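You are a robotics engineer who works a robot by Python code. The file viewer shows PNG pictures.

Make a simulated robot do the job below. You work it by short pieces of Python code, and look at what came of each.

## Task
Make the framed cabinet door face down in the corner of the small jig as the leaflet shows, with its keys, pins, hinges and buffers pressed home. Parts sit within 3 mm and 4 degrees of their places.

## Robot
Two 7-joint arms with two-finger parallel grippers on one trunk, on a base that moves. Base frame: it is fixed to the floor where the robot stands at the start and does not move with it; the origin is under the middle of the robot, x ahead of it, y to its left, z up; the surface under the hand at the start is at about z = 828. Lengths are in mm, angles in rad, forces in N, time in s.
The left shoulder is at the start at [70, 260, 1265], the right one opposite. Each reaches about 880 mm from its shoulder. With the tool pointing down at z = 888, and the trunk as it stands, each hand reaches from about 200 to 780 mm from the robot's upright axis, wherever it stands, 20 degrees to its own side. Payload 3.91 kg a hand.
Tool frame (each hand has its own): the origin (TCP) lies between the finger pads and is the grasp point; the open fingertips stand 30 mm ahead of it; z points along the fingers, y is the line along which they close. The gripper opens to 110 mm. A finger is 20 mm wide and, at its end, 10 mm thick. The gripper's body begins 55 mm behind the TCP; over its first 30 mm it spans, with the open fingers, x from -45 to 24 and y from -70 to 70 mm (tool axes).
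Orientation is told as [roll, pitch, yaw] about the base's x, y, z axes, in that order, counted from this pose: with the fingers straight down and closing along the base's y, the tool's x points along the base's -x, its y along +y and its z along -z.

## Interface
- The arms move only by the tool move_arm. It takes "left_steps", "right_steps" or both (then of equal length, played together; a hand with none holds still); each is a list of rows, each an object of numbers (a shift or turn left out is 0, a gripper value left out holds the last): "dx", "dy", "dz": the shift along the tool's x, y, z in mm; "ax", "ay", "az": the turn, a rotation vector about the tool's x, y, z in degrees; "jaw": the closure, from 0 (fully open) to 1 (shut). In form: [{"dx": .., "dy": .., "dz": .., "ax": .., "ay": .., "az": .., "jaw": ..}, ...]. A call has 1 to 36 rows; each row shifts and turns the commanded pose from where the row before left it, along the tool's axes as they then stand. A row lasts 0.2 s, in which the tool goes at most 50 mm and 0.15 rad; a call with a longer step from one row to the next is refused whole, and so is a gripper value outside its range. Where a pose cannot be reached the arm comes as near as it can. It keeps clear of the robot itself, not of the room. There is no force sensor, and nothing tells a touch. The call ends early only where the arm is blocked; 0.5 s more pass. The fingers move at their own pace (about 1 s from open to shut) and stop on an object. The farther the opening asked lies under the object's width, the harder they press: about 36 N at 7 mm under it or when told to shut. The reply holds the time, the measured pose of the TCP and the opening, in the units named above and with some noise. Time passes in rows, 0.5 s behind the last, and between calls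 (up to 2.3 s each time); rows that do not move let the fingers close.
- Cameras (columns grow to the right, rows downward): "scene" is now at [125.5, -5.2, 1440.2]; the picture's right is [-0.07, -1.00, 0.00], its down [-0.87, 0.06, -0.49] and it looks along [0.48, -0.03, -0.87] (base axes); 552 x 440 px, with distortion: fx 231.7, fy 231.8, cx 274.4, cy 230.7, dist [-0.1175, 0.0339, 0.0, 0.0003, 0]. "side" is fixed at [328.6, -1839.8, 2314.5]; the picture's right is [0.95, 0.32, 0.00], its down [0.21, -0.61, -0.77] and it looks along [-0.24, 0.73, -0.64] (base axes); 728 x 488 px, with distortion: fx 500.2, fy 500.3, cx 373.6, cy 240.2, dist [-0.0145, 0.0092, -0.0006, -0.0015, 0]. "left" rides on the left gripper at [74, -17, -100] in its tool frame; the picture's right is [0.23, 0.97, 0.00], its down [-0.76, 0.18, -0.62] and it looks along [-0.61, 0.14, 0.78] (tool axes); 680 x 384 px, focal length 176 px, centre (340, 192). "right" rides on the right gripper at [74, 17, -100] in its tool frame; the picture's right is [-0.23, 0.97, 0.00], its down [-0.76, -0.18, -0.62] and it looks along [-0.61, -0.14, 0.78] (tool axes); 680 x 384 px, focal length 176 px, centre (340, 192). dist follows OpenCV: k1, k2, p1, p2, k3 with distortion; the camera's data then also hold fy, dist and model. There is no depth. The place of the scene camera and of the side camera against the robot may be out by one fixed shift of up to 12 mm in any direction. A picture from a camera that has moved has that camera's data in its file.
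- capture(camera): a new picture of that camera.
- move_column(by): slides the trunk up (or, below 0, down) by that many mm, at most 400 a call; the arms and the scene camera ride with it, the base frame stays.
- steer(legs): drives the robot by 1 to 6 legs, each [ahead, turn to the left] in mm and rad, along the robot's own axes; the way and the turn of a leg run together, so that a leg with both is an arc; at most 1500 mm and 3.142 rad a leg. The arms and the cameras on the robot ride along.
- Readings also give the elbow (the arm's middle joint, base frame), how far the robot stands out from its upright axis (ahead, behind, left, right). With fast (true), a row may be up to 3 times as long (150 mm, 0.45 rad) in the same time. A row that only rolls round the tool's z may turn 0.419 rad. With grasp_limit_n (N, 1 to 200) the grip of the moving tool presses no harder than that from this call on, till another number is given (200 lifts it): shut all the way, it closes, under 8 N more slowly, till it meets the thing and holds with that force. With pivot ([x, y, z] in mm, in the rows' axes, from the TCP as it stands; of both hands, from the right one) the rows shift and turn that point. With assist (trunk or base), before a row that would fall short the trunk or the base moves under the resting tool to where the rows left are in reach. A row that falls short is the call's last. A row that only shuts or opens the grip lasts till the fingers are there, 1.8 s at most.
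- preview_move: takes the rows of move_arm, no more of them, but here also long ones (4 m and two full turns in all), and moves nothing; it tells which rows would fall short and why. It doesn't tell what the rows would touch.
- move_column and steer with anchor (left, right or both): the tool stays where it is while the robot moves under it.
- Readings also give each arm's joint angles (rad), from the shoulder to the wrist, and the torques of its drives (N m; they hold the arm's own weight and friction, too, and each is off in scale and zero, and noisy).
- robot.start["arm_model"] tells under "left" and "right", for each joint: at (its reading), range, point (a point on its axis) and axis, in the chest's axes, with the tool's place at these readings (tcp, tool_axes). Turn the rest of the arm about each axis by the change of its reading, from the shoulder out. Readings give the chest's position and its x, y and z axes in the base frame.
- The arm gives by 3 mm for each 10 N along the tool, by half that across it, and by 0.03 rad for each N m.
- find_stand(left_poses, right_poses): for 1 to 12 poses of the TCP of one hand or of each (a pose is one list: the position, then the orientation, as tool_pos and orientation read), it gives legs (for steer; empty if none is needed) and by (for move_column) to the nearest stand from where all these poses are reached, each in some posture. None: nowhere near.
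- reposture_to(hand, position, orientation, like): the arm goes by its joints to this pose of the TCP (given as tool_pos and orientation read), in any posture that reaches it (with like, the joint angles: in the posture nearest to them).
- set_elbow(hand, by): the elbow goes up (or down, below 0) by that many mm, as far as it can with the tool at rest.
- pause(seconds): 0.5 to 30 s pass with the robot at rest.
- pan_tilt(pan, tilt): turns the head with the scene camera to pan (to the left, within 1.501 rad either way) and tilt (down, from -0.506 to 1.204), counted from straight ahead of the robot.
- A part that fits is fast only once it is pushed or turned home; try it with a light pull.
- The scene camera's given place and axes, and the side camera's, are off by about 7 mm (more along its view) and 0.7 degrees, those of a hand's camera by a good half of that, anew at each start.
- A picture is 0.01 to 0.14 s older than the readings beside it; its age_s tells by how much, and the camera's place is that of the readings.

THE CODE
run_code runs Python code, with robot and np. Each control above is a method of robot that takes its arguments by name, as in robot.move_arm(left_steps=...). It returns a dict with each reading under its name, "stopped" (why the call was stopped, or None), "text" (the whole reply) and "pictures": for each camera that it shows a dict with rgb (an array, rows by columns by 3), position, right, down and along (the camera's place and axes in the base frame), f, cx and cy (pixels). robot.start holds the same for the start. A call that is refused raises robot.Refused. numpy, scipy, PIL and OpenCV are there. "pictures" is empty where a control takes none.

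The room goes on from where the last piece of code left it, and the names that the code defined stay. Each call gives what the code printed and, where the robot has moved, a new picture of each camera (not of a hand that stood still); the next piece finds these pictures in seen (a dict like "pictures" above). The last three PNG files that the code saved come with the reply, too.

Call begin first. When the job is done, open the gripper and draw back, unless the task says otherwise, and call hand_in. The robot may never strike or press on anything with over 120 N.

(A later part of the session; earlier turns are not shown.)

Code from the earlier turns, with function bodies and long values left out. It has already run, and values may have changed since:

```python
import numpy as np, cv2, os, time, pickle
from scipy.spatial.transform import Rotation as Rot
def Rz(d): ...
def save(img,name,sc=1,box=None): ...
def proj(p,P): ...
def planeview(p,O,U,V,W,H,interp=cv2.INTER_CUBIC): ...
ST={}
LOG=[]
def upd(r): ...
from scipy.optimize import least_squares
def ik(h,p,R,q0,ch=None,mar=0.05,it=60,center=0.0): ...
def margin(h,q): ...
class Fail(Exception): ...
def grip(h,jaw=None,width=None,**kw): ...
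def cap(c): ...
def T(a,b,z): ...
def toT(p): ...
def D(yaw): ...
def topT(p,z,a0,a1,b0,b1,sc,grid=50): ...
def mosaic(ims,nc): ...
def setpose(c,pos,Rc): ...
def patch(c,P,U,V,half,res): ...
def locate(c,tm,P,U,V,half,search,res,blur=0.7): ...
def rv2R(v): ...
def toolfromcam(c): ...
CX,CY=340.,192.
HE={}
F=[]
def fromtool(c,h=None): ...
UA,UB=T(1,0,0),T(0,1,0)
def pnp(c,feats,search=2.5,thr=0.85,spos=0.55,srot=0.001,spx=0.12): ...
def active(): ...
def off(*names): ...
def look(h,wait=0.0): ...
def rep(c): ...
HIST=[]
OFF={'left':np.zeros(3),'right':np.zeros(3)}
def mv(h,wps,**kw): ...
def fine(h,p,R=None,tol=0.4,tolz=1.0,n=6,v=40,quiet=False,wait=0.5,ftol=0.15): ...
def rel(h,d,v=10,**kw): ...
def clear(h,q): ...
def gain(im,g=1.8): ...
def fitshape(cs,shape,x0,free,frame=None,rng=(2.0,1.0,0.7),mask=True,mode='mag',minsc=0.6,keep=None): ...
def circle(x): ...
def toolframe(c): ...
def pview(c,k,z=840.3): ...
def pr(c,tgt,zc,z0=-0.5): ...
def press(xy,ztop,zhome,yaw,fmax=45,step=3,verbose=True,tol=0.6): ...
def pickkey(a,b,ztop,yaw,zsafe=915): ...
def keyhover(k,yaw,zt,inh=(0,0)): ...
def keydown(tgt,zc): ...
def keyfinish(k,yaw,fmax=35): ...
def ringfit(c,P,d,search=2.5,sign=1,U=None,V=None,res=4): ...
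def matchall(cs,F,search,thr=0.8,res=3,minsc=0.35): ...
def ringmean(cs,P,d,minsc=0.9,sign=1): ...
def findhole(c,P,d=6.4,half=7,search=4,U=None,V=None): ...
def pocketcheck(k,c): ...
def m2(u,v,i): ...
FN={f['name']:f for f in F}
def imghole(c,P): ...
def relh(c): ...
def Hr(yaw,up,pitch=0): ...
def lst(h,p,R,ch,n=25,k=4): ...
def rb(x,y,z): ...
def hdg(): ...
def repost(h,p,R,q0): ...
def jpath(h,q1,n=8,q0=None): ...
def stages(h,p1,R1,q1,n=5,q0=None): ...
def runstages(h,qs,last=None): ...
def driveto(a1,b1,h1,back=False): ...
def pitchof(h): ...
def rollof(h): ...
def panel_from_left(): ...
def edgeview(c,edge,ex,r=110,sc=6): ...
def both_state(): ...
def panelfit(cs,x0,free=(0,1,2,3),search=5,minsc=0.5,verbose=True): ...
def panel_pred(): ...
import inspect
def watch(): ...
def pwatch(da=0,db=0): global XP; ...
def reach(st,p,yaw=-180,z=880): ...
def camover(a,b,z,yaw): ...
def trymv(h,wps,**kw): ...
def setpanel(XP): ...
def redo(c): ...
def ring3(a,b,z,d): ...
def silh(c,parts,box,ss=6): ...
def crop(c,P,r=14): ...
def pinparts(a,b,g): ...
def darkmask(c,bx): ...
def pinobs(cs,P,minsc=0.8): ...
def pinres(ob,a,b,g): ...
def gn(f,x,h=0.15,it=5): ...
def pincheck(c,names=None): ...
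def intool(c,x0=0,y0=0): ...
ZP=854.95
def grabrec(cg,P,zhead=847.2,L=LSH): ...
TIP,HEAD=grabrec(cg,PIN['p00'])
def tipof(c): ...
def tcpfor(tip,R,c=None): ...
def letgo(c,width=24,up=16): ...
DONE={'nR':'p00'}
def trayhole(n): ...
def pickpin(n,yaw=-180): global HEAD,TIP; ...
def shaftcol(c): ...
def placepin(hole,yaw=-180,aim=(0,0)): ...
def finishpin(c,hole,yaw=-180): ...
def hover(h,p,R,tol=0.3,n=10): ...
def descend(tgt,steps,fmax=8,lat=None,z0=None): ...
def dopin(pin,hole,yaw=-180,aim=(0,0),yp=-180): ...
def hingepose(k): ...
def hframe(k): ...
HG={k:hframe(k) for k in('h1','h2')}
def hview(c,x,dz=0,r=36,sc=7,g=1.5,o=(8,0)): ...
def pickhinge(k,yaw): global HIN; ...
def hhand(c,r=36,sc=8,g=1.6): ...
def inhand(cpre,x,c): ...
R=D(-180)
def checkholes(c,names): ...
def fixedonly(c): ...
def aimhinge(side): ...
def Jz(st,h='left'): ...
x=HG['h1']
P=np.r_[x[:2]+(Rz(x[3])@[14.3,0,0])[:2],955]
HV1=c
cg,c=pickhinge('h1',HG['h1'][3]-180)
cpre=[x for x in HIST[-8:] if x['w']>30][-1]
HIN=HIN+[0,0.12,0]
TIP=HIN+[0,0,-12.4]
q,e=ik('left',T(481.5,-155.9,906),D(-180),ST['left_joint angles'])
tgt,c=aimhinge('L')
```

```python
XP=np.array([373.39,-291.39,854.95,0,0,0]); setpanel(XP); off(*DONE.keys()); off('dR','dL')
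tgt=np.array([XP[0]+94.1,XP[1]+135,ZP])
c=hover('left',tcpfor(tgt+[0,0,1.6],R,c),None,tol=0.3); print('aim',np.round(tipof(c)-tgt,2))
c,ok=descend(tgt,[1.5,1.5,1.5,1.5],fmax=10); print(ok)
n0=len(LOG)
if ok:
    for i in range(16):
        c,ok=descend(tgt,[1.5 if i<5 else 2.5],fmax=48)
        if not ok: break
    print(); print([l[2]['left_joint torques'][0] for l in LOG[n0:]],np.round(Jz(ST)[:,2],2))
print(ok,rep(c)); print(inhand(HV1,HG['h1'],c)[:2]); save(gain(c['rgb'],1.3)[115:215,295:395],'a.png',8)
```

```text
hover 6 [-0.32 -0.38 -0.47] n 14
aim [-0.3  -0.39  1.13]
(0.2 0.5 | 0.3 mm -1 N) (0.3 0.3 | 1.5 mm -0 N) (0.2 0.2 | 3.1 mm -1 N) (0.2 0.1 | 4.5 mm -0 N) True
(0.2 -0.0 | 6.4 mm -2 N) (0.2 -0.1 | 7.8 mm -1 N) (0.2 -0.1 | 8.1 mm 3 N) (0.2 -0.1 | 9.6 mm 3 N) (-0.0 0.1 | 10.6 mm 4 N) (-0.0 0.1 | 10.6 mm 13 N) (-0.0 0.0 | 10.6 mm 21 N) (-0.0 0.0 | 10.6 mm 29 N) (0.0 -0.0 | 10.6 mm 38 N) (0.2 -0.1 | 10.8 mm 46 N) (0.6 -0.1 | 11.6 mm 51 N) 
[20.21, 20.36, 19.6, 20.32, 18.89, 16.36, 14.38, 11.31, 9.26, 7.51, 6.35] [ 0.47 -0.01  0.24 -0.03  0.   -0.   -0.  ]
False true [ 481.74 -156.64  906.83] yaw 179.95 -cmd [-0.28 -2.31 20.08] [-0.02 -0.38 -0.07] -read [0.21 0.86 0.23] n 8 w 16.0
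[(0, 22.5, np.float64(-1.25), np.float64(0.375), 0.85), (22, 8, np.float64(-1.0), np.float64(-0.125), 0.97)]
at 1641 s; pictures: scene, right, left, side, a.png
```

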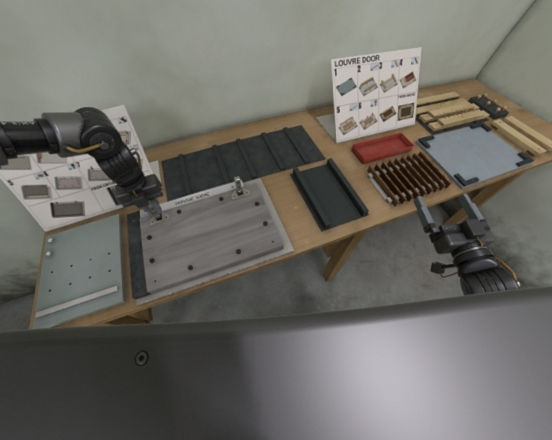

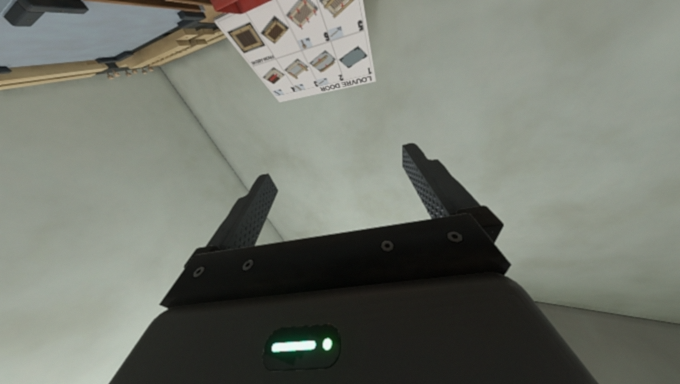

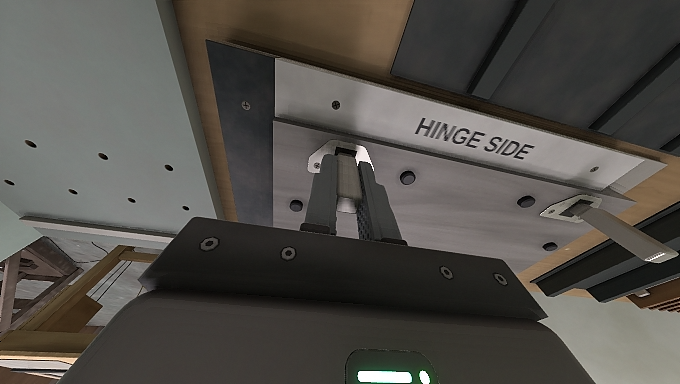

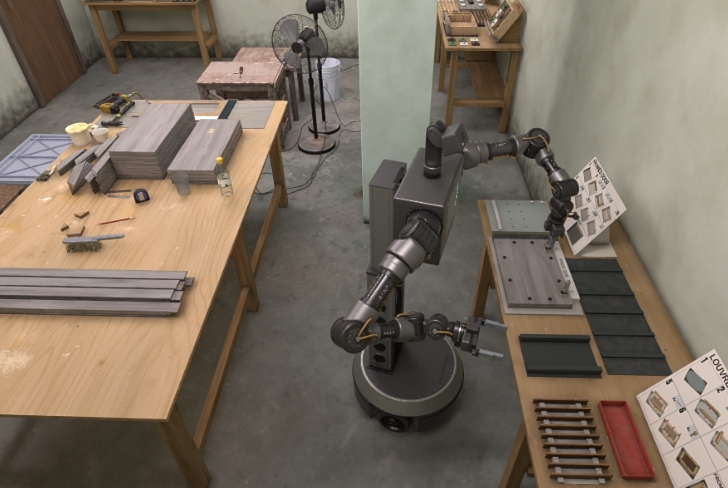

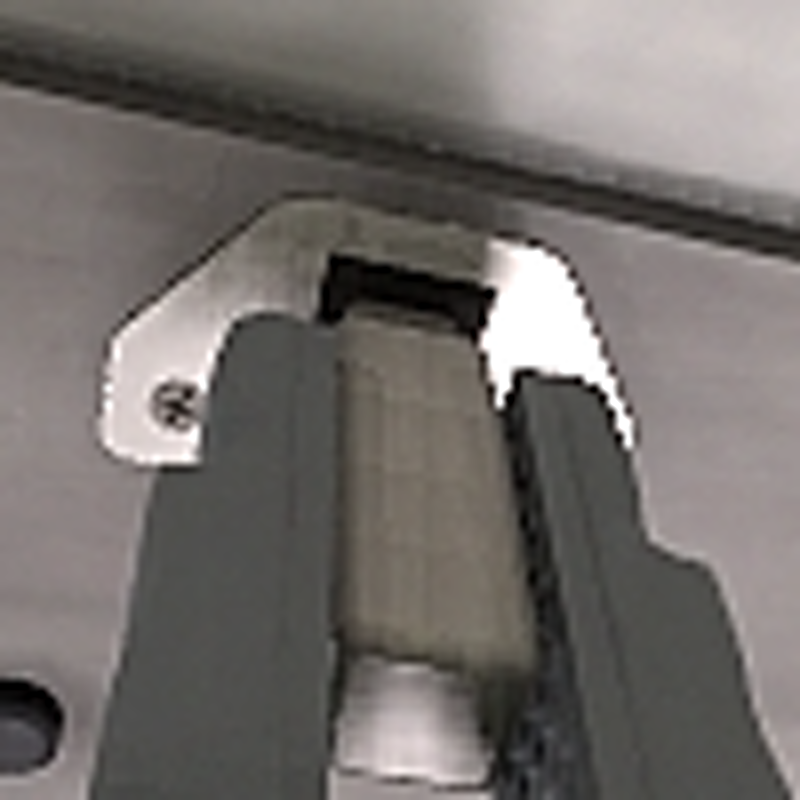

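```python
e=c['true'][0][2]-c['cmd'][0][2]-OFF['left'][2]; n0=len(LOG)
c,ok=descend(tgt,[-(e-3),-2,-1,-0.8,-0.8,-0.8],fmax=99); print(); print([l[2]['left_joint torques'][0] for l in LOG[n0:]]); print(inhand(HV1,HG['h1'],c)[:2])
rel('left',(0,0,-2.4),v=2,check=False); grip('left',width=44,quiet=True); rel('left',(0,0,65),v=10)
c1=look('left',0.5)
xL=np.array([XP[0]+94.1,XP[1]+135,856.9,0]); save(hview(c1,xL,0,40,7,1.2),'a.png')
```

```text
(0.7 -0.2 | 11.5 mm 11 N) (0.7 -0.2 | 11.5 mm 4 N) (0.7 -0.2 | 11.4 mm 1 N) (0.6 -0.2 | 11.4 mm -2 N) (0.6 -0.2 | 11.4 mm -5 N) (0.5 0.1 | 11.4 mm -7 N) 
[19.09, 20.69, 21.73, 22.23, 22.08, 23.85]
[(0, 22.5, np.float64(-1.125), np.float64(0.375), 0.85), (22, 8, np.float64(-1.0), np.float64(-0.125), 0.97)]
at 1652 s; pictures: scene, right, left, side, a.png
```

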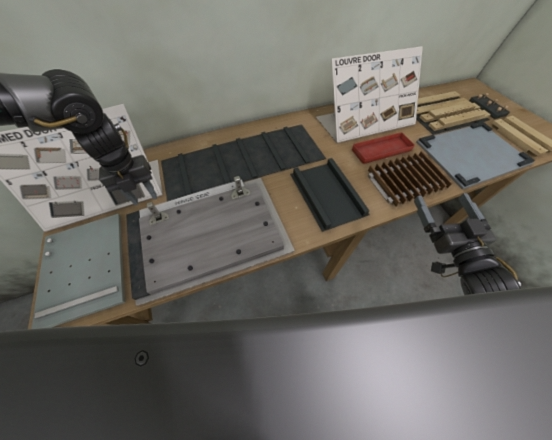

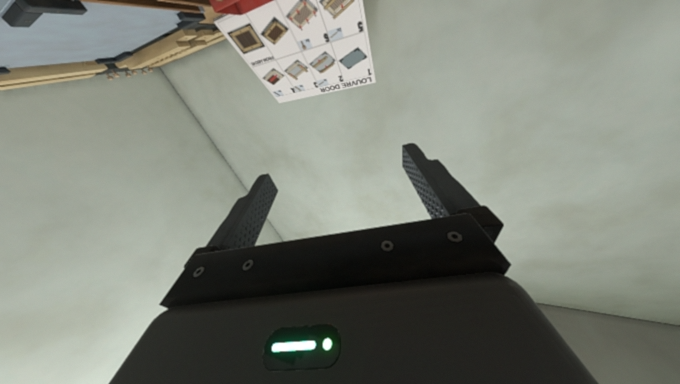

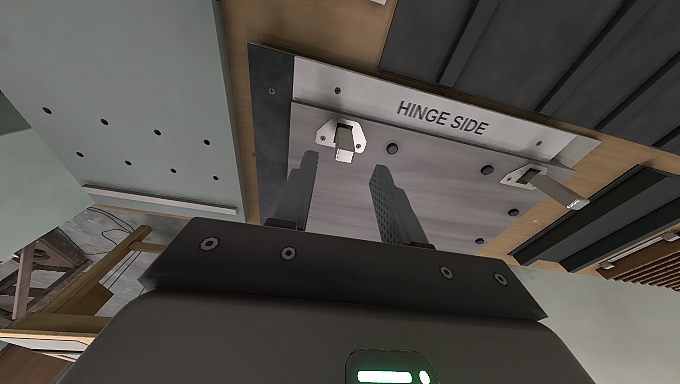

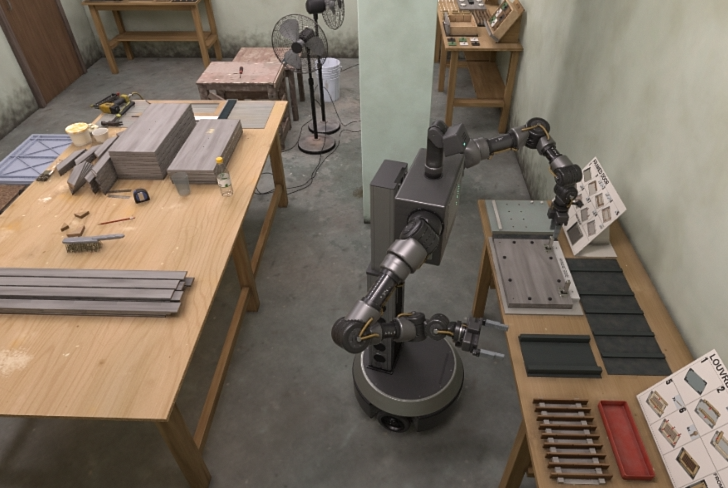

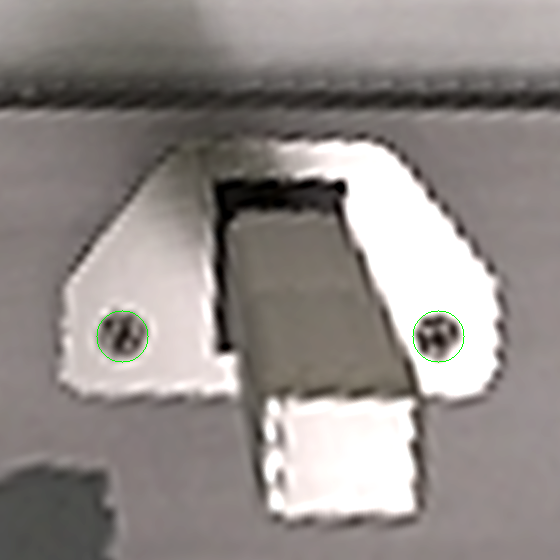

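```python
BV=[]
mv('left',[((480,-150,985),None),((470,60,960),D(-230))],v=30,jaw=0.0,quiet=True)
for p,y in (((490,120,885),-270),((495,165,885),-260),((440,190,890),-200),((500,140,890),-95)):
    q,e=ik('left',T(*p),D(y),ST['left_joint angles']); print(np.round(q,2),round(e,2),clear('left',q))
    if y==-95: trymv('left',[((470,150,930),D(-180))],v=30)
    if trymv('left',[(p,D(y))],v=25):
        c=look('left',0.6); BV.append(c); print(rep(c))
BUF={'b1':np.array([483.8,208.5,847.5]),'b2':np.array([535,208.5,847.5])}
ims=[]
for n,P in BUF.items():
    for c in BV:
        o=toT(c['position'])-P; el=np.degrees(np.arctan2(o[2],np.hypot(*o[:2]))); u=np.array([-o[1],o[0],0]); u/=np.linalg.norm(u); sc=9
        if el<60:
            im=gain(planeview(c,T(*(P-u*15+[0,0,12.5])),T(*u)/sc,np.array([0,0,-1/sc]),30*sc,30*sc),1.5).copy()
            for z in range(830,861,5): cv2.line(im,(0,int((860-z)*sc)),(10,int((860-z)*sc)),(255,0,0))
        else: im=gain(topT(c,P[2],P[0]-15,P[0]+15,P[1]-15,P[1]+15,sc,5),1.5).copy()
        cv2.putText(im,f'{n} {el:.0f}',(32,45),0,0.6,(255,0,0)); ims.append(im)
save(mosaic(ims,len(BV)),'a.png')
```

```text
[ 1.77  1.1  -2.39  1.39 -0.96  0.2  -2.54] 0.0 {'leaf': 71, 'wall': 268, 'elbow': array([ 293.,  169., 1276.])}
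true [491.37 120.45 886.38] yaw 89.98 -cmd [ 1.09 -1.79  6.07] [ 0.07  0.35 -0.02] -read [ 1.   -0.8  -0.92] n 8 w 109.6
[ 1.66  1.14 -2.25  1.22 -1.01  0.23 -2.54] 0.0 {'leaf': 69, 'wall': 265, 'elbow': array([ 285.,  178., 1263.])}
true [494.86 166.13 885.49] yaw 99.96 -cmd [-0.42 -1.11  5.17] [ 0.01  0.4  -0.04] -read [-0.43 -0.11  0.59] n 7 w 109.6
[ 1.61  1.34 -2.05  1.4  -1.13  0.08 -1.55] 0.0 {'leaf': 119, 'wall': 298, 'elbow': array([ 228.,  223., 1253.])}
true [440.63 191.06 890.5 ] yaw 159.67 -cmd [ 0.34 -1.18  5.18] [-0.15  0.06 -0.33] -read [ 0.71 -0.04 -0.  ] n 8 w 109.6
[ 1.45  1.16 -1.81  1.22 -1.22  0.07  0.28] 0.0 {'leaf': 66, 'wall': 259, 'elbow': array([ 281.,  179., 1234.])}
true [500.45 141.64 890.83] yaw -95.10 -cmd [ 0.17 -0.6   5.51] [-0.01  0.27 -0.1 ] -read [-0.38 -0.05  0.83] n 8 w 109.6
at 1666 s; pictures: scene, right, left, side, a.png
```

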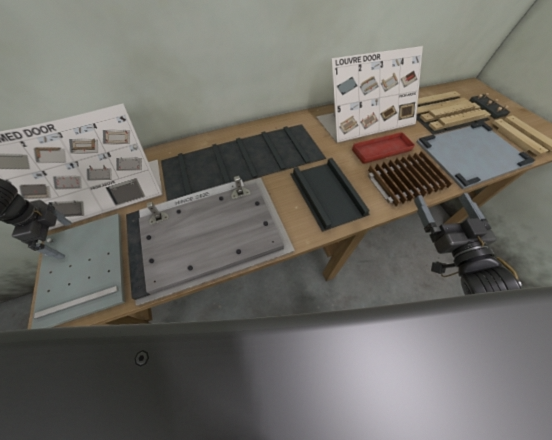

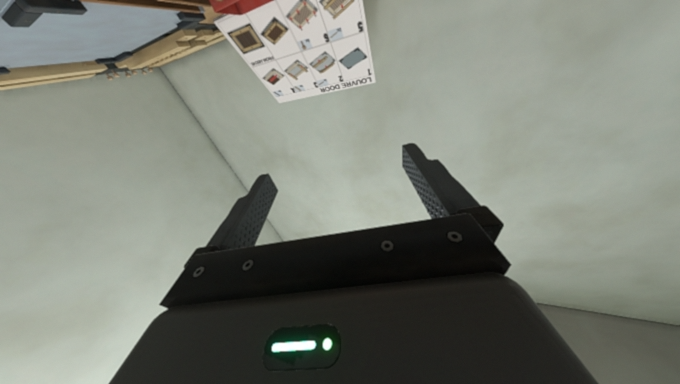

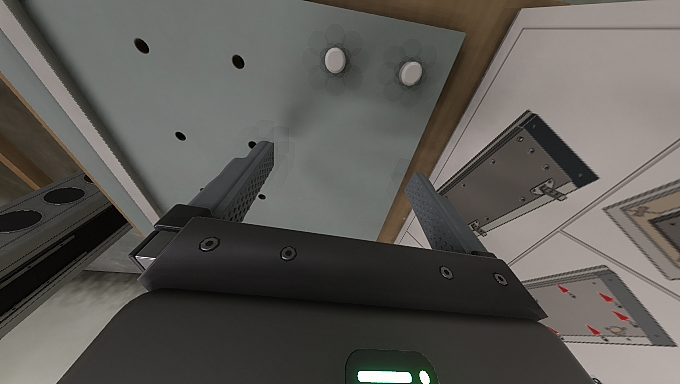

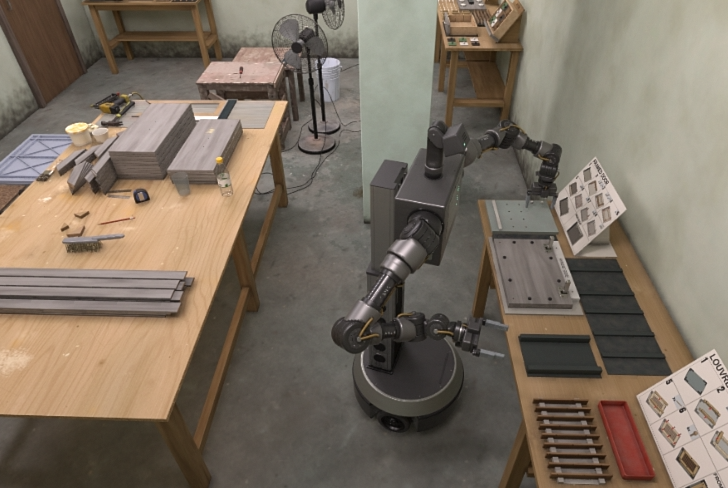

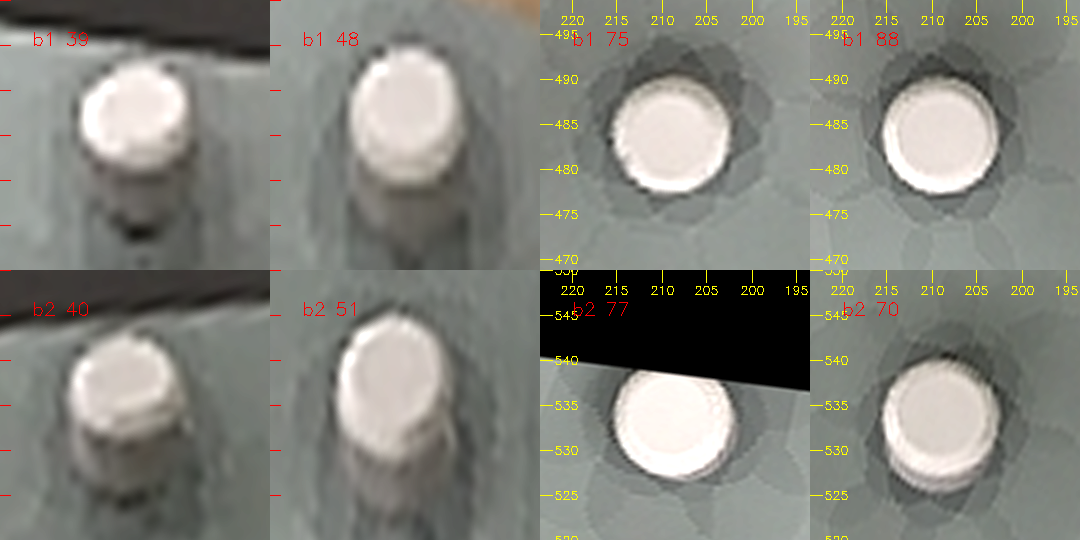

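```python
for n,P in BUF.items():
    for cs_ in ([BV[2]],[BV[3]]):
        x,inf=fitshape(cs_,circle,[P[0]-(1.2 if n=='b2' else 0),P[1]+0.5,846.3,0,12.8],[0,1,4],rng=(1.2,0.8),mode='down'); print(n,None if x is None else np.round(x,2),inf)
print([ (f['name'],np.round(toT(f['P']),2)) for f in F if f['name']=='buf1'])
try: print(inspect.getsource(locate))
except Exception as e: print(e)
print(FN['fL']['tm'].shape, patch(BV[3],T(484,209,847),-UB,-UA,7,3)[0].shape)
```

```text
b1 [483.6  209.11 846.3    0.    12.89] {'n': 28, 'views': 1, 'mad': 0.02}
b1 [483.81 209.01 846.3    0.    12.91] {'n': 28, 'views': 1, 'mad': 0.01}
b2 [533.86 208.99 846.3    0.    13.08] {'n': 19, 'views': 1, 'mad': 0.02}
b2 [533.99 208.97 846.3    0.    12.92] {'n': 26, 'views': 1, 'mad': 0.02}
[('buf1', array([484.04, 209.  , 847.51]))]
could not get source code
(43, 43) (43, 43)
at 1666 s; pictures: none, as the robot has not moved
```

```python
BUF={'b1':np.array([483.75,209.05,848.]),'b2':np.array([533.9,209.0,848.])}
for y in(-95,-140,-180):
    q,e=ik('left',T(533.9,209,870),D(y),ST['left_joint angles'],center=0.1); print(y,np.round(q,2),round(e,2),round(margin('left',q),2),clear('left',q))
LB=8.5
def pickbuf(n,yaw):
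    global TIP,HEAD
    P=BUF[n]; R=D(yaw)
    mv('left',[((P[0]-15,P[1]-20,910),R),((P[0],P[1],895),R)],v=20,jaw=1-28/110,quiet=True)
    c=fine('left',(P[0],P[1],888),R,tol=0.7,v=10,quiet=True,ftol=0.4); c0=c
    if n=='b1': off('buf1')
    mv('left',[((P[0],P[1],872),None)],v=6,quiet=True)
    c=hover('left',(P[0],P[1],870.2),None,tol=0.3); cpre=c
    grip('left',1.0,quiet=True); cg=look('left',0.6); TIP,HEAD=grabrec(cg,P,841.5,LB); print('grab w',cg['w'],'tip',np.round(TIP,2),'head',np.round(HEAD,2),cg['nobs'])
    if not 10.5<cg['w']<13.6: raise Fail('grip width')
    rel('left',(0,0,5),v=2); rel('left',(0,0,25),v=8); c=look('left',0.5); return cpre,cg,c
cpre,cg,c=pickbuf('b2',-140)
save(np.hstack([gain(x['rgb'],1.5)[135:195,315:375] for x in (cpre,cg,c)]),'a.png',7)
```

```text
-95 [ 1.44  1.   -2.08  0.72 -1.09  0.4   0.04] 0.0 0.38 {'leaf': 27, 'wall': 225, 'elbow': array([ 318.,  135., 1219.])}
-140 [ 1.45  1.   -2.08  0.72 -1.08  0.4  -0.74] 0.0 0.38 {'leaf': 41, 'wall': 219, 'elbow': array([ 318.,  135., 1219.])}
-180 [ 1.45  1.   -2.09  0.72 -1.08  0.4  -1.44] 0.0 0.39 {'leaf': 23, 'wall': 199, 'elbow': array([ 318.,  135., 1220.])}
hover 1 [-0.01  0.28 -0.19] n 9
grab w 11.5 tip [ -0.08   0.   -36.83] head [ -0.12  -0.33 -28.33] 9
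at 1678 s; pictures: scene, left, side, a.png
```

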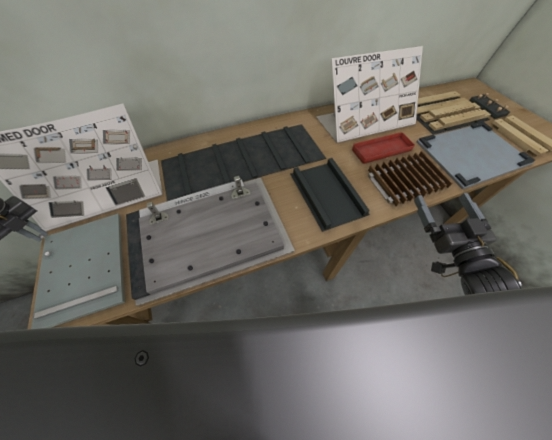

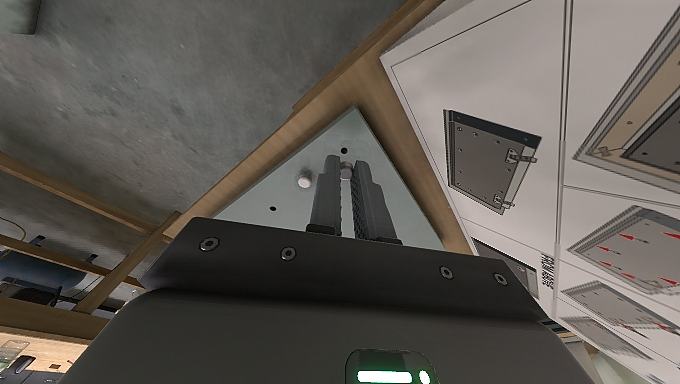

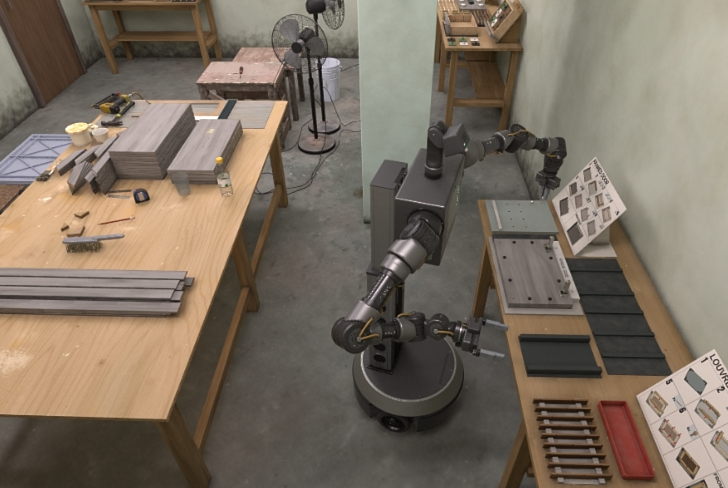

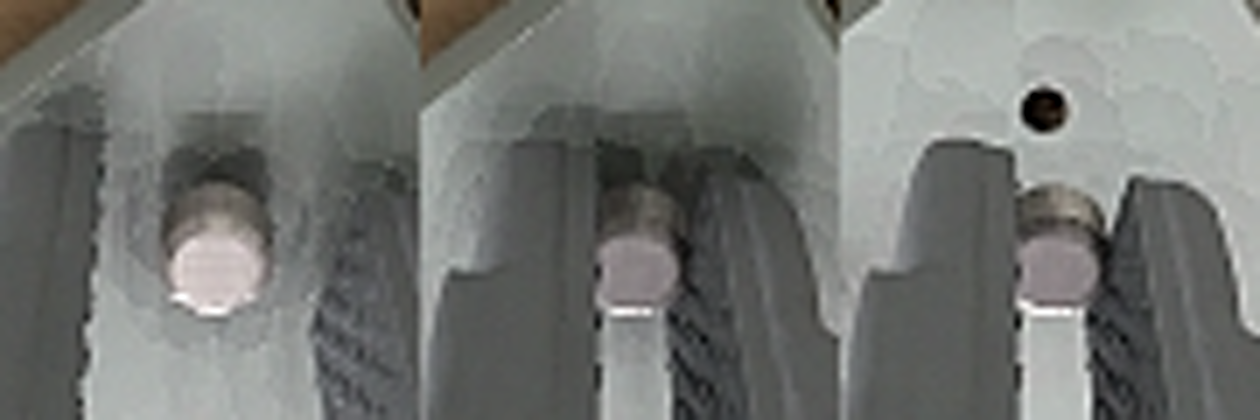

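```python
def addtm(c,name,P,half=8):
    t,ok=patch(c,T(*P),-UB,-UA,half,3)
    if ok.min()<1: print('masked',name); return
    off(name); F.append(dict(P=T(*P),U=-UB,V=-UA,half=half,name=name,tm=t))
def headfit(c):
    x,inf=fitshape([c],circle,[HEAD[0],0,HEAD[2]+6.5,0,10.4],[0,1,4],frame=toolframe,rng=(1.2,0.8),mask=False,mode='mag',keep=lambda c,X,N:np.abs(N@toolframe(c)[1][:,1])<0.75); return np.round(x,2),inf
print(headfit(cpre),np.round(grabrec(cpre,BUF['b2'],841.5)[1],2)); print(headfit(cg)); print(headfit(c))
R=D(-180); H=toT(FN['bR']['P']); tgt=np.array([H[0],H[1],ZP])
mv('left',[((520,200,940),None),((400,60,960),R),((330,-300,960),R),(tcpfor(tgt+[0,0,40],R),R)],v=30,quiet=True)
c=fine('left',tcpfor(tgt+[0,0,22],R),R,tol=0.8,v=8,ftol=0.4); print(c['seen'])
print(headfit(c)); save(gain(c['rgb'][:260],1.6),'a.png',1.8)
```

```text
(array([ -0.54,   0.02, -21.83,   0.  ,  10.35]), {'n': 13, 'views': 1, 'mad': 0.1}) [ -0.01  -0.29 -28.51]
(array([ -0.28,   0.21, -21.83,   0.  ,   9.49]), {'n': 12, 'views': 1, 'mad': 0.09})
(array([ -0.19,  -0.06, -21.83,   0.  ,   9.47]), {'n': 12, 'views': 1, 'mad': 0.1})
left fine 2 err [-0.13  0.36 -0.08] true [ 269.34 -463.11  913.7 ] yaw -179.98 -cmd [-0.82 -1.07  5.15] [-0.06  0.29  0.06] -read [-0.  0.  0.] n 0 w 11.5
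Traceback (most recent call last):
  File "code156", line 10, in <module>
    c=fine('left',tcpfor(tgt+[0,0,22],R),R,tol=0.8,v=8,ftol=0.4); print(c['seen'])
                                                                        ~^^^^^^^^
KeyError: 'seen'
at 1687 s; pictures: scene, left, side
```

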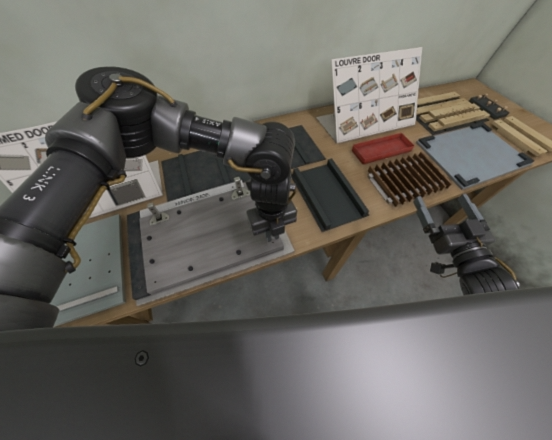

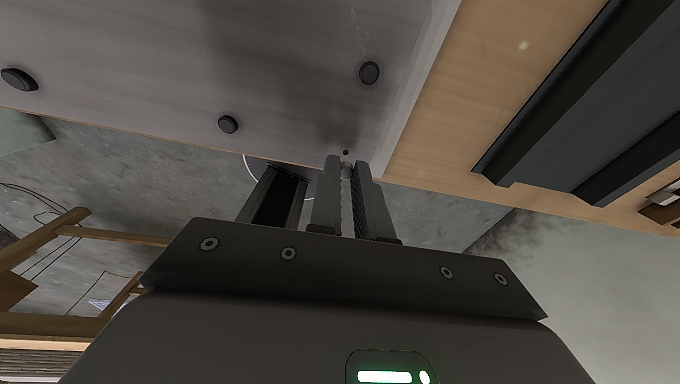

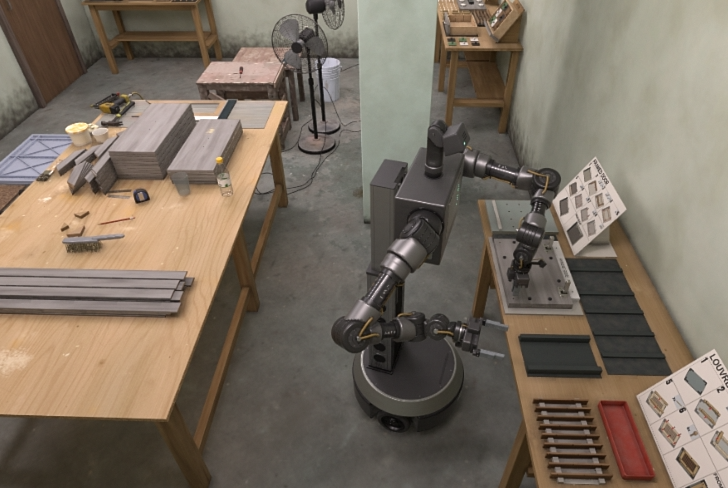

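```python
def avglook(n=8):
    upd(robot.pause(seconds=0.6)); cs_=[cap('left') for _ in range(n)]; c=dict(cs_[-1])
    c['tool']=(np.mean([x['tool'][0] for x in cs_],0),Rot.from_matrix([x['tool'][1] for x in cs_]).mean().as_matrix()); c['rgb']=np.mean([x['rgb'] for x in cs_],0).round().astype(np.uint8)
    print('spread',np.round(np.std([x['tool'][0] for x in cs_],0),2))
    fromtool(c,'left'); pnp(c,active()); c['true']=toolfromcam(c); c['t']=ST['clock']; return c
mv('left',[((252,-463,905),R)],v=10,quiet=True)
c=avglook(); print(rep(c),c.get('seen'))
ims=[]
for n in('rN','nR','nL'):
    P=toT(FN[n]['P']); im=gain(topT(c,860.5,P[0]-12,P[0]+12,P[1]-12,P[1]+12,14,0),2).copy(); cv2.circle(im,(168,168),int(5.3*14),(0,255,0),1); ims.append(im)
P=toT(FN['bR']['P']); im=gain(topT(c,ZP,P[0]-12,P[0]+12,P[1]-12,P[1]+12,14,0),2).copy(); cv2.circle(im,(168,168),int(2.67*14),(0,255,0),1); ims.append(im)
save(np.hstack(ims),'a.png'); cT=c
```

```text
spread [0. 0. 0.]
true [ 252.98 -462.63  906.97] yaw -179.98 -cmd [ 0.16 -0.7   7.12] [-0.07  0.28  0.02] -read [ 1.31 -1.2  -0.13] n 1 w 11.5 ['bR']
at 1689 s; pictures: scene, right, left, side, a.png
```

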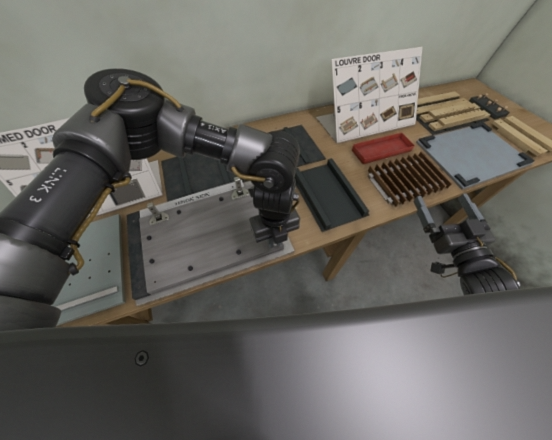

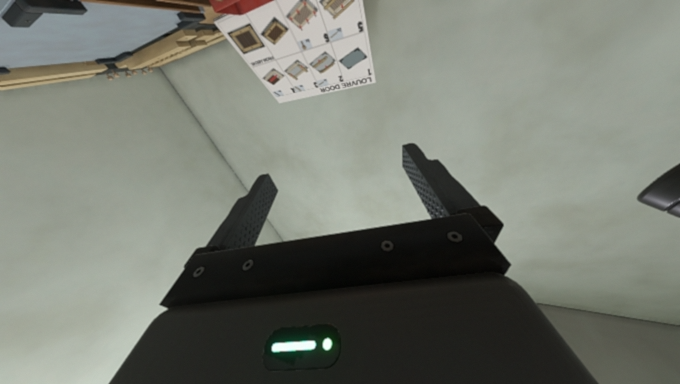

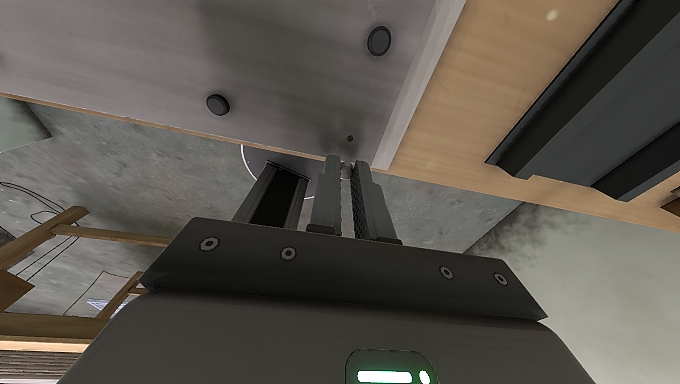

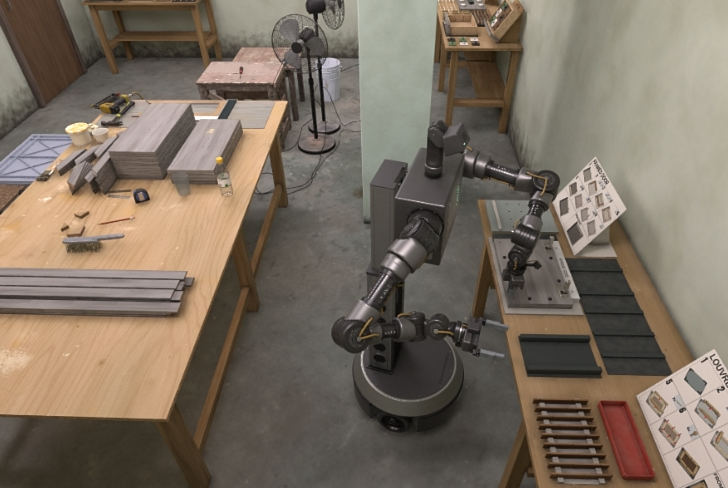

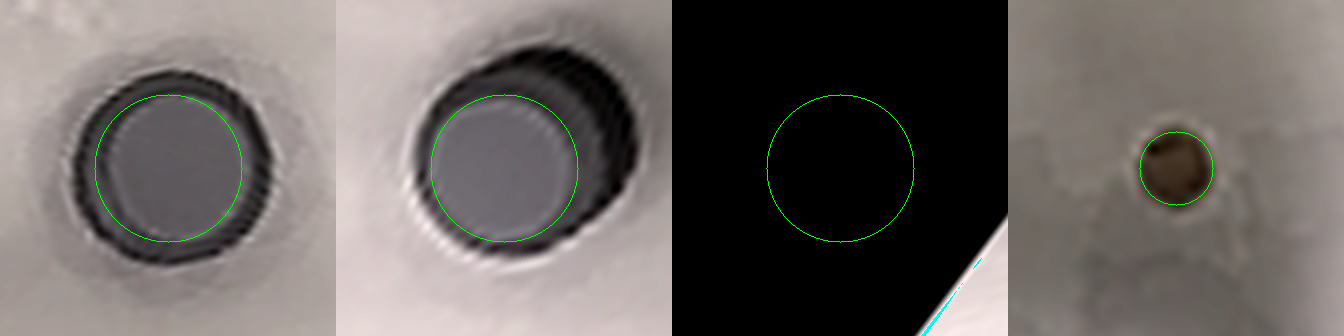

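```python
def avglook(n=8):
    cs_=[]
    for _ in range(n): upd(robot.pause(seconds=0.5)); cs_.append(cap('left'))
    c=dict(cs_[-1]); c['tool']=(np.mean([x['tool'][0] for x in cs_],0),Rot.from_matrix([x['tool'][1] for x in cs_]).mean().as_matrix()); c['rgb']=np.mean([x['rgb'] for x in cs_],0).round().astype(np.uint8)
    print('spread',np.round(np.std([x['tool'][0] for x in cs_],0),2))
    fromtool(c,'left'); pnp(c,active()); c['true']=toolfromcam(c); c['t']=ST['clock']; return c
c=avglook(); print(rep(c),c.get('seen'))
def capsview(c,names,hole):
    ims=[]
    for n in names:
        P=toT(FN[n]['P']); im=gain(topT(c,860.5,P[0]-12,P[0]+12,P[1]-12,P[1]+12,14,0),2).copy(); cv2.circle(im,(168,168),int(5.1*14),(0,255,0),1); ims.append(im)
    P=toT(FN[hole]['P']); im=gain(topT(c,ZP,P[0]-12,P[0]+12,P[1]-12,P[1]+12,14,0),2).copy(); cv2.circle(im,(168,168),int(2.67*14),(0,255,0),1); ims.append(im)
    return np.hstack(ims)
save(capsview(c,('rN','nR'),'bR'),'a.png'); cT=c
```

```text
spread [0. 0. 0.]
true [ 252.95 -462.61  906.97] yaw -179.98 -cmd [ 0.13 -0.68  7.12] [-0.07  0.28  0.02] -read [ 1.28 -1.18 -0.13] n 1 w 11.5 ['bR']
at 1693 s; pictures: scene, right, side, a.png
```

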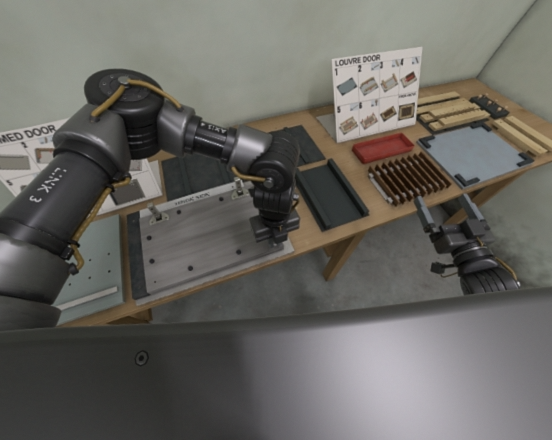

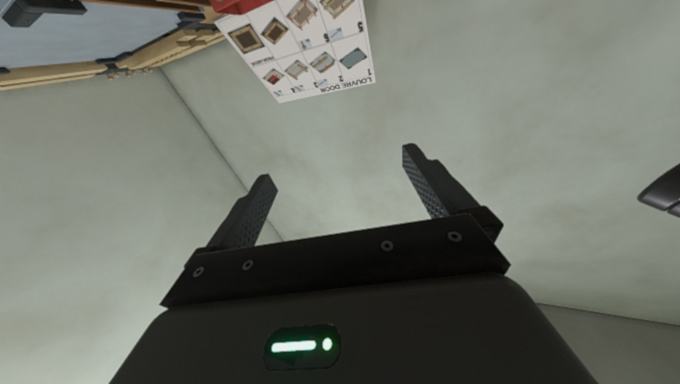

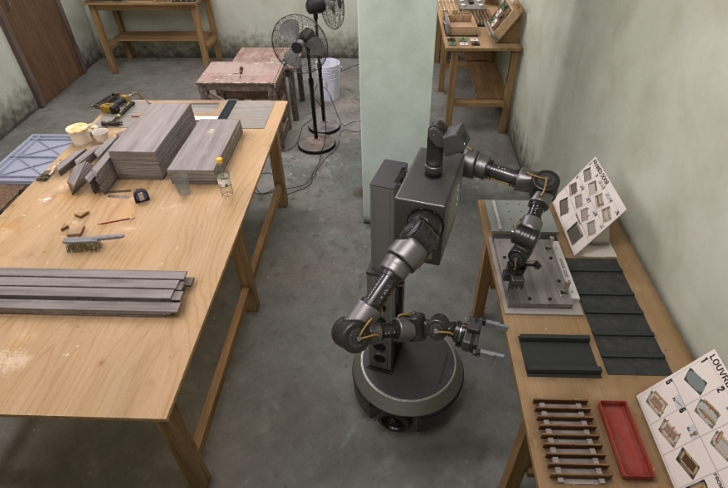

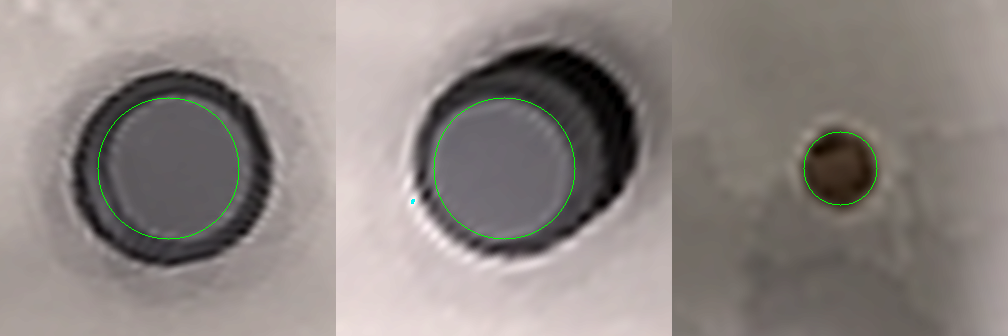

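```python
def capmarks(c,names,hole):
    ob=[]
    for n in names:
        P=toT(FN[n]['P']); x,inf=fitshape([c],circle,[P[0],P[1],860.6,0,9.8],[0,1,4],rng=(0.9,0.7,0.6),mode='down',minsc=0.5); print(n,None if x is None else np.round(x[[0,1,4]]-[P[0],P[1],0],2),inf)
        if x is not None: ob.append((T(P[0],P[1],860.6),proj(c,T(*x[:3])),0.3))
    for f in active():
        if f['name'] in c.get('seen',[]) :
            o=matchall([c],[f],2.5,thr=0.85)
            if len(o): ob.append((f['P'],o[0,2:4],0.12))
    t,Rm=HE['left']; p0,Rt0=c['tool']; P=np.array([o[0] for o in ob]); uv=np.array([o[1] for o in ob]); sg=np.array([o[2] for o in ob])[:,None]
    def cam(x): Rt=rv2R(x[3:]/200)@Rt0; return p0+x[:3]+Rt@t,Rt@Rm
    def res(x):
        C,Rc=cam(x); X=(P-C)@Rc; return np.r_[((X[:,:2]/X[:,2:]*175.8+[CX,CY]-uv)/sg).ravel(),x[:3]/[1.2,1.2,0.6],x[3:]/200/0.0015]
    x=least_squares(res,np.zeros(6)).x; setpose(c,*cam(x)); c['true']=toolfromcam(c); print(np.round(res(x),1)); print(rep(c))
    for n in names: P=toT(FN[n]['P']); addtm(c,'cap'+n,(P[0],P[1],860.0),9)
capmarks(cT,('rN','nR'),'bR')
save(capsview(cT,('rN','nR'),'bR'),'a.png')
c=fine('left',tcpfor(tgt+[0,0,24],R),R,tol=0.8,v=8,ftol=0.4); print(c.get('seen'),c.get('res'))
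def holeraw(c,n):
    P=toT(FN[n]['P']); x,inf=fitshape([c],circle,[P[0],P[1],ZP,0,5.3],[0,1,4],rng=(1.2,0.8),mode='up',mask=False); return np.round(x[[0,1,4]]-[P[0],P[1],0],2),inf
print(holeraw(c,'bR'),headfit(c))
```

```text
rN [ 0.05 -0.88 10.35] {'n': 28, 'views': 1, 'mad': 0.05}
nR [-0.02  0.28 10.15] {'n': 28, 'views': 1, 'mad': 0.02}
[-3.1 -1.1  0.6 -0.5  1.6  0.7  1.3 -0.6 -0.7 -0.6  0.1  1.4]
true [ 252.94 -462.54  906.66] yaw -179.86 -cmd [ 0.11 -0.61  6.81] [-0.1   0.31  0.14] -read [ 1.26 -1.1  -0.44] n 1 w 11.5
left fine 1 err [-0.11 -0.17 -0.5 ] true [ 269.37 -463.64  915.28] yaw -179.95 -cmd [-0.72 -0.58  5.32] [0.01 0.4  0.13] -read [-0.03 -0.72  0.48] n 2 w 11.5
['caprN', 'capnR'] 1.742896943464356
(array([0.  , 0.14, 5.33]), {'n': 28, 'views': 1, 'mad': 0.02}) (array([  0.51,   0.11, -21.83,   0.  ,  10.91]), {'n': 10, 'views': 1, 'mad': 0.01})
at 1695 s; pictures: scene, left, side, a.png
```

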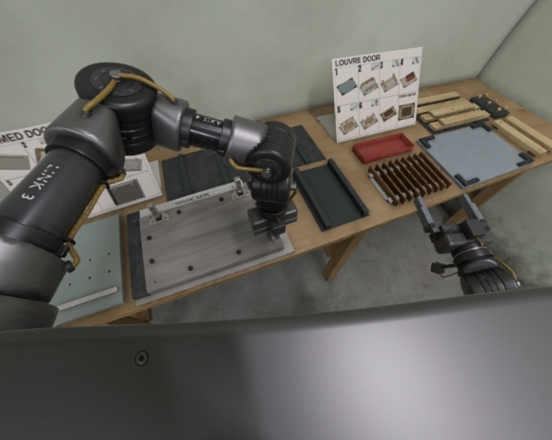

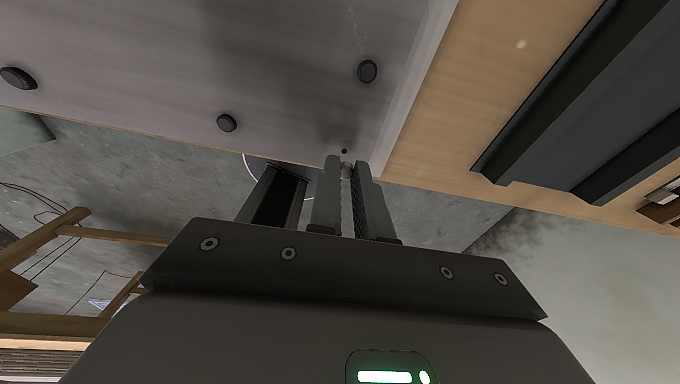

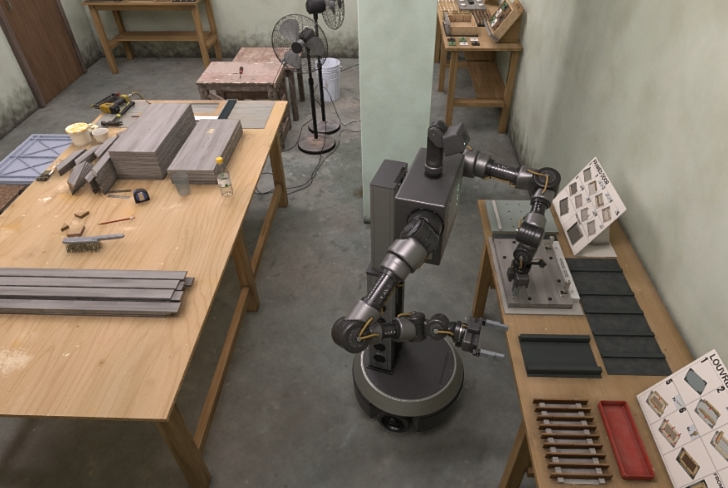

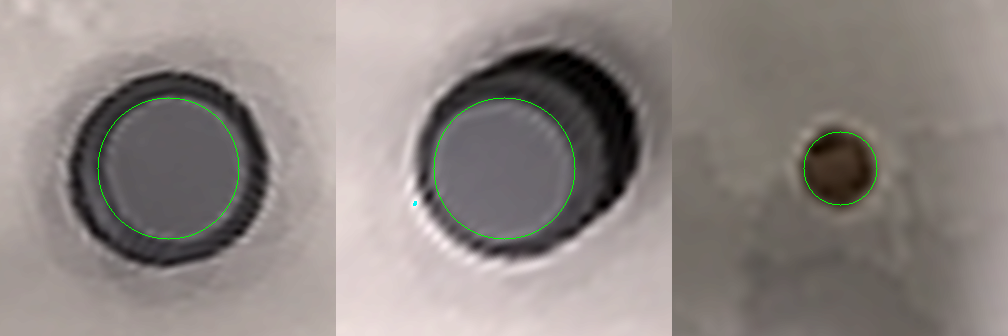

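```python
off('bR'); tgt=tgt+[0,0.14,0]
mv('left',[(tcpfor(tgt+[0,0,6],R,c),None)],v=6,quiet=True)
c=hover('left',tcpfor(tgt+[0,0,1.5],R,c),None,tol=0.25); print('aim',np.round(tipof(c)-tgt,2),c.get('seen')); ca=c
for i in range(10):
    c,ok=descend(tgt,[1.3],fmax=10)
    if not ok or c['true'][0][2]<886.2: break
print(ok,rep(c)); save(np.hstack([gain(x['rgb'],1.7)[135:195,315:375] for x in (ca,c)]),'a.png',10)
```

```text
hover 5 [ 0.05 -0.04  0.67] n 2
aim [ 0.12 -0.04  2.17] ['caprN', 'capnR']
(0.2 -0.3 | -1.2 mm 3 N) (0.2 -0.4 | -0.0 mm 3 N) (0.2 -0.4 | 1.1 mm 4 N) (0.2 -0.5 | 2.2 mm 5 N) (0.2 -0.6 | 4.3 mm 2 N) (0.3 -0.3 | 5.6 mm 2 N) True true [ 270.09 -463.6   886.2 ] yaw -179.95 -cmd [-0.49 -0.81  6.39] [0.01 0.46 0.13] -read [ 0.22 -0.85  0.2 ] n 2 w 11.5
at 1709 s; pictures: scene, left, side, a.png
```

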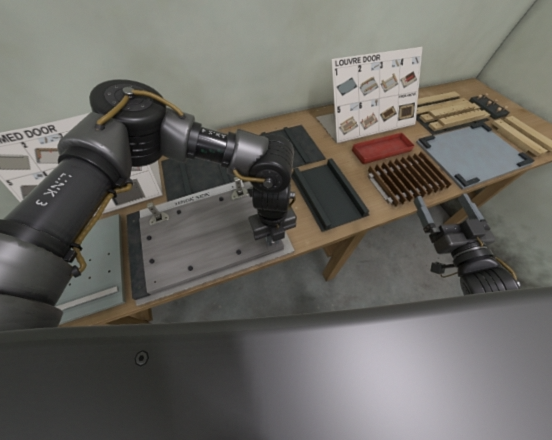

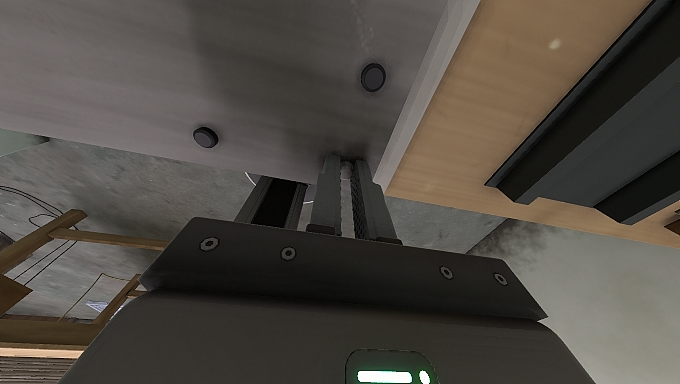

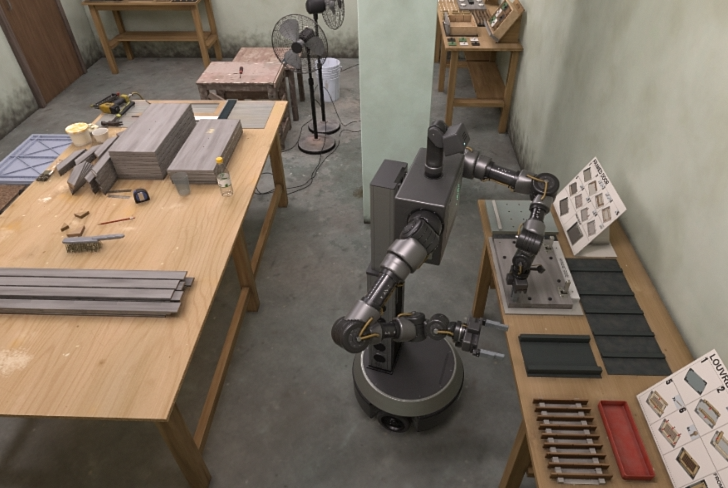

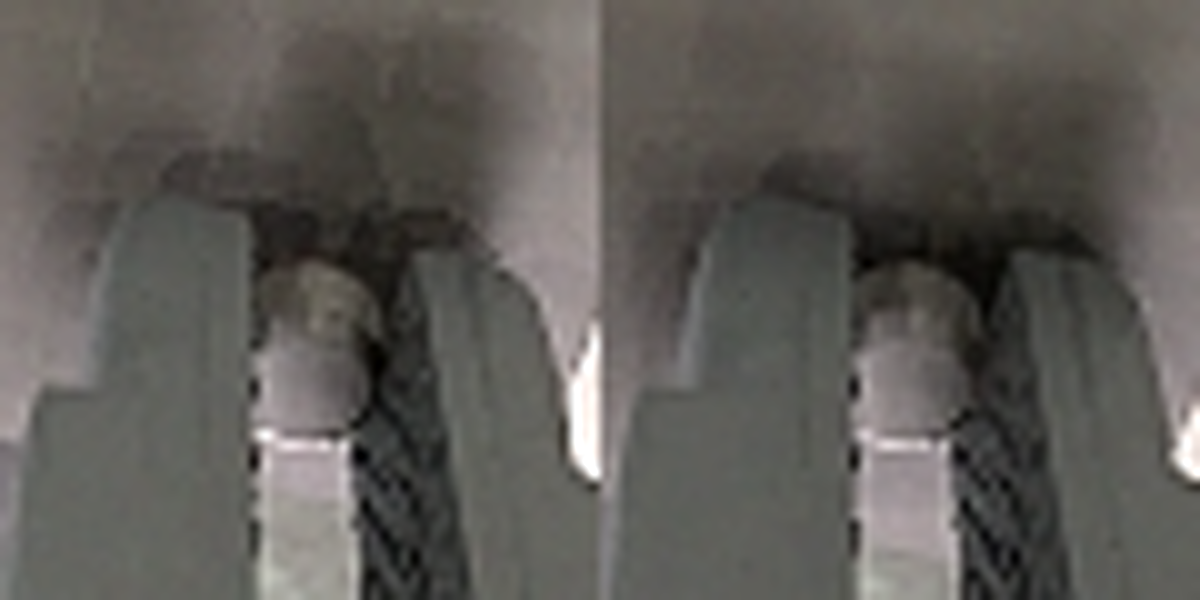

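```python
c,ok=descend(tgt,[0.9],fmax=10); print()
letgo(c,24,16); c_a=look('left',0.5); grip('left',1.0,quiet=True)
log=press(tgt[:2],863.6,861.5,-180,fmax=42,step=2)
grip('left',width=40,quiet=True); c=look('left',0.5)
save(np.hstack([gain(c_a['rgb'],1.7)[120:200,305:385],gain(c['rgb'],1.7)[120:200,305:385]]),'a.png',8)
```

```text
(0.3 -0.3 | 5.5 mm 5 N) 
press (height over home, N): [(3.61, 2), (1.62, 2), (1.63, 8), (1.46, 15), (1.55, 21), (1.6, 28), (1.59, 35), (1.35, 41), (1.35, 47)] xy [ 0.7  -0.62] n 2
at 1728 s; pictures: scene, left, side, a.png
```

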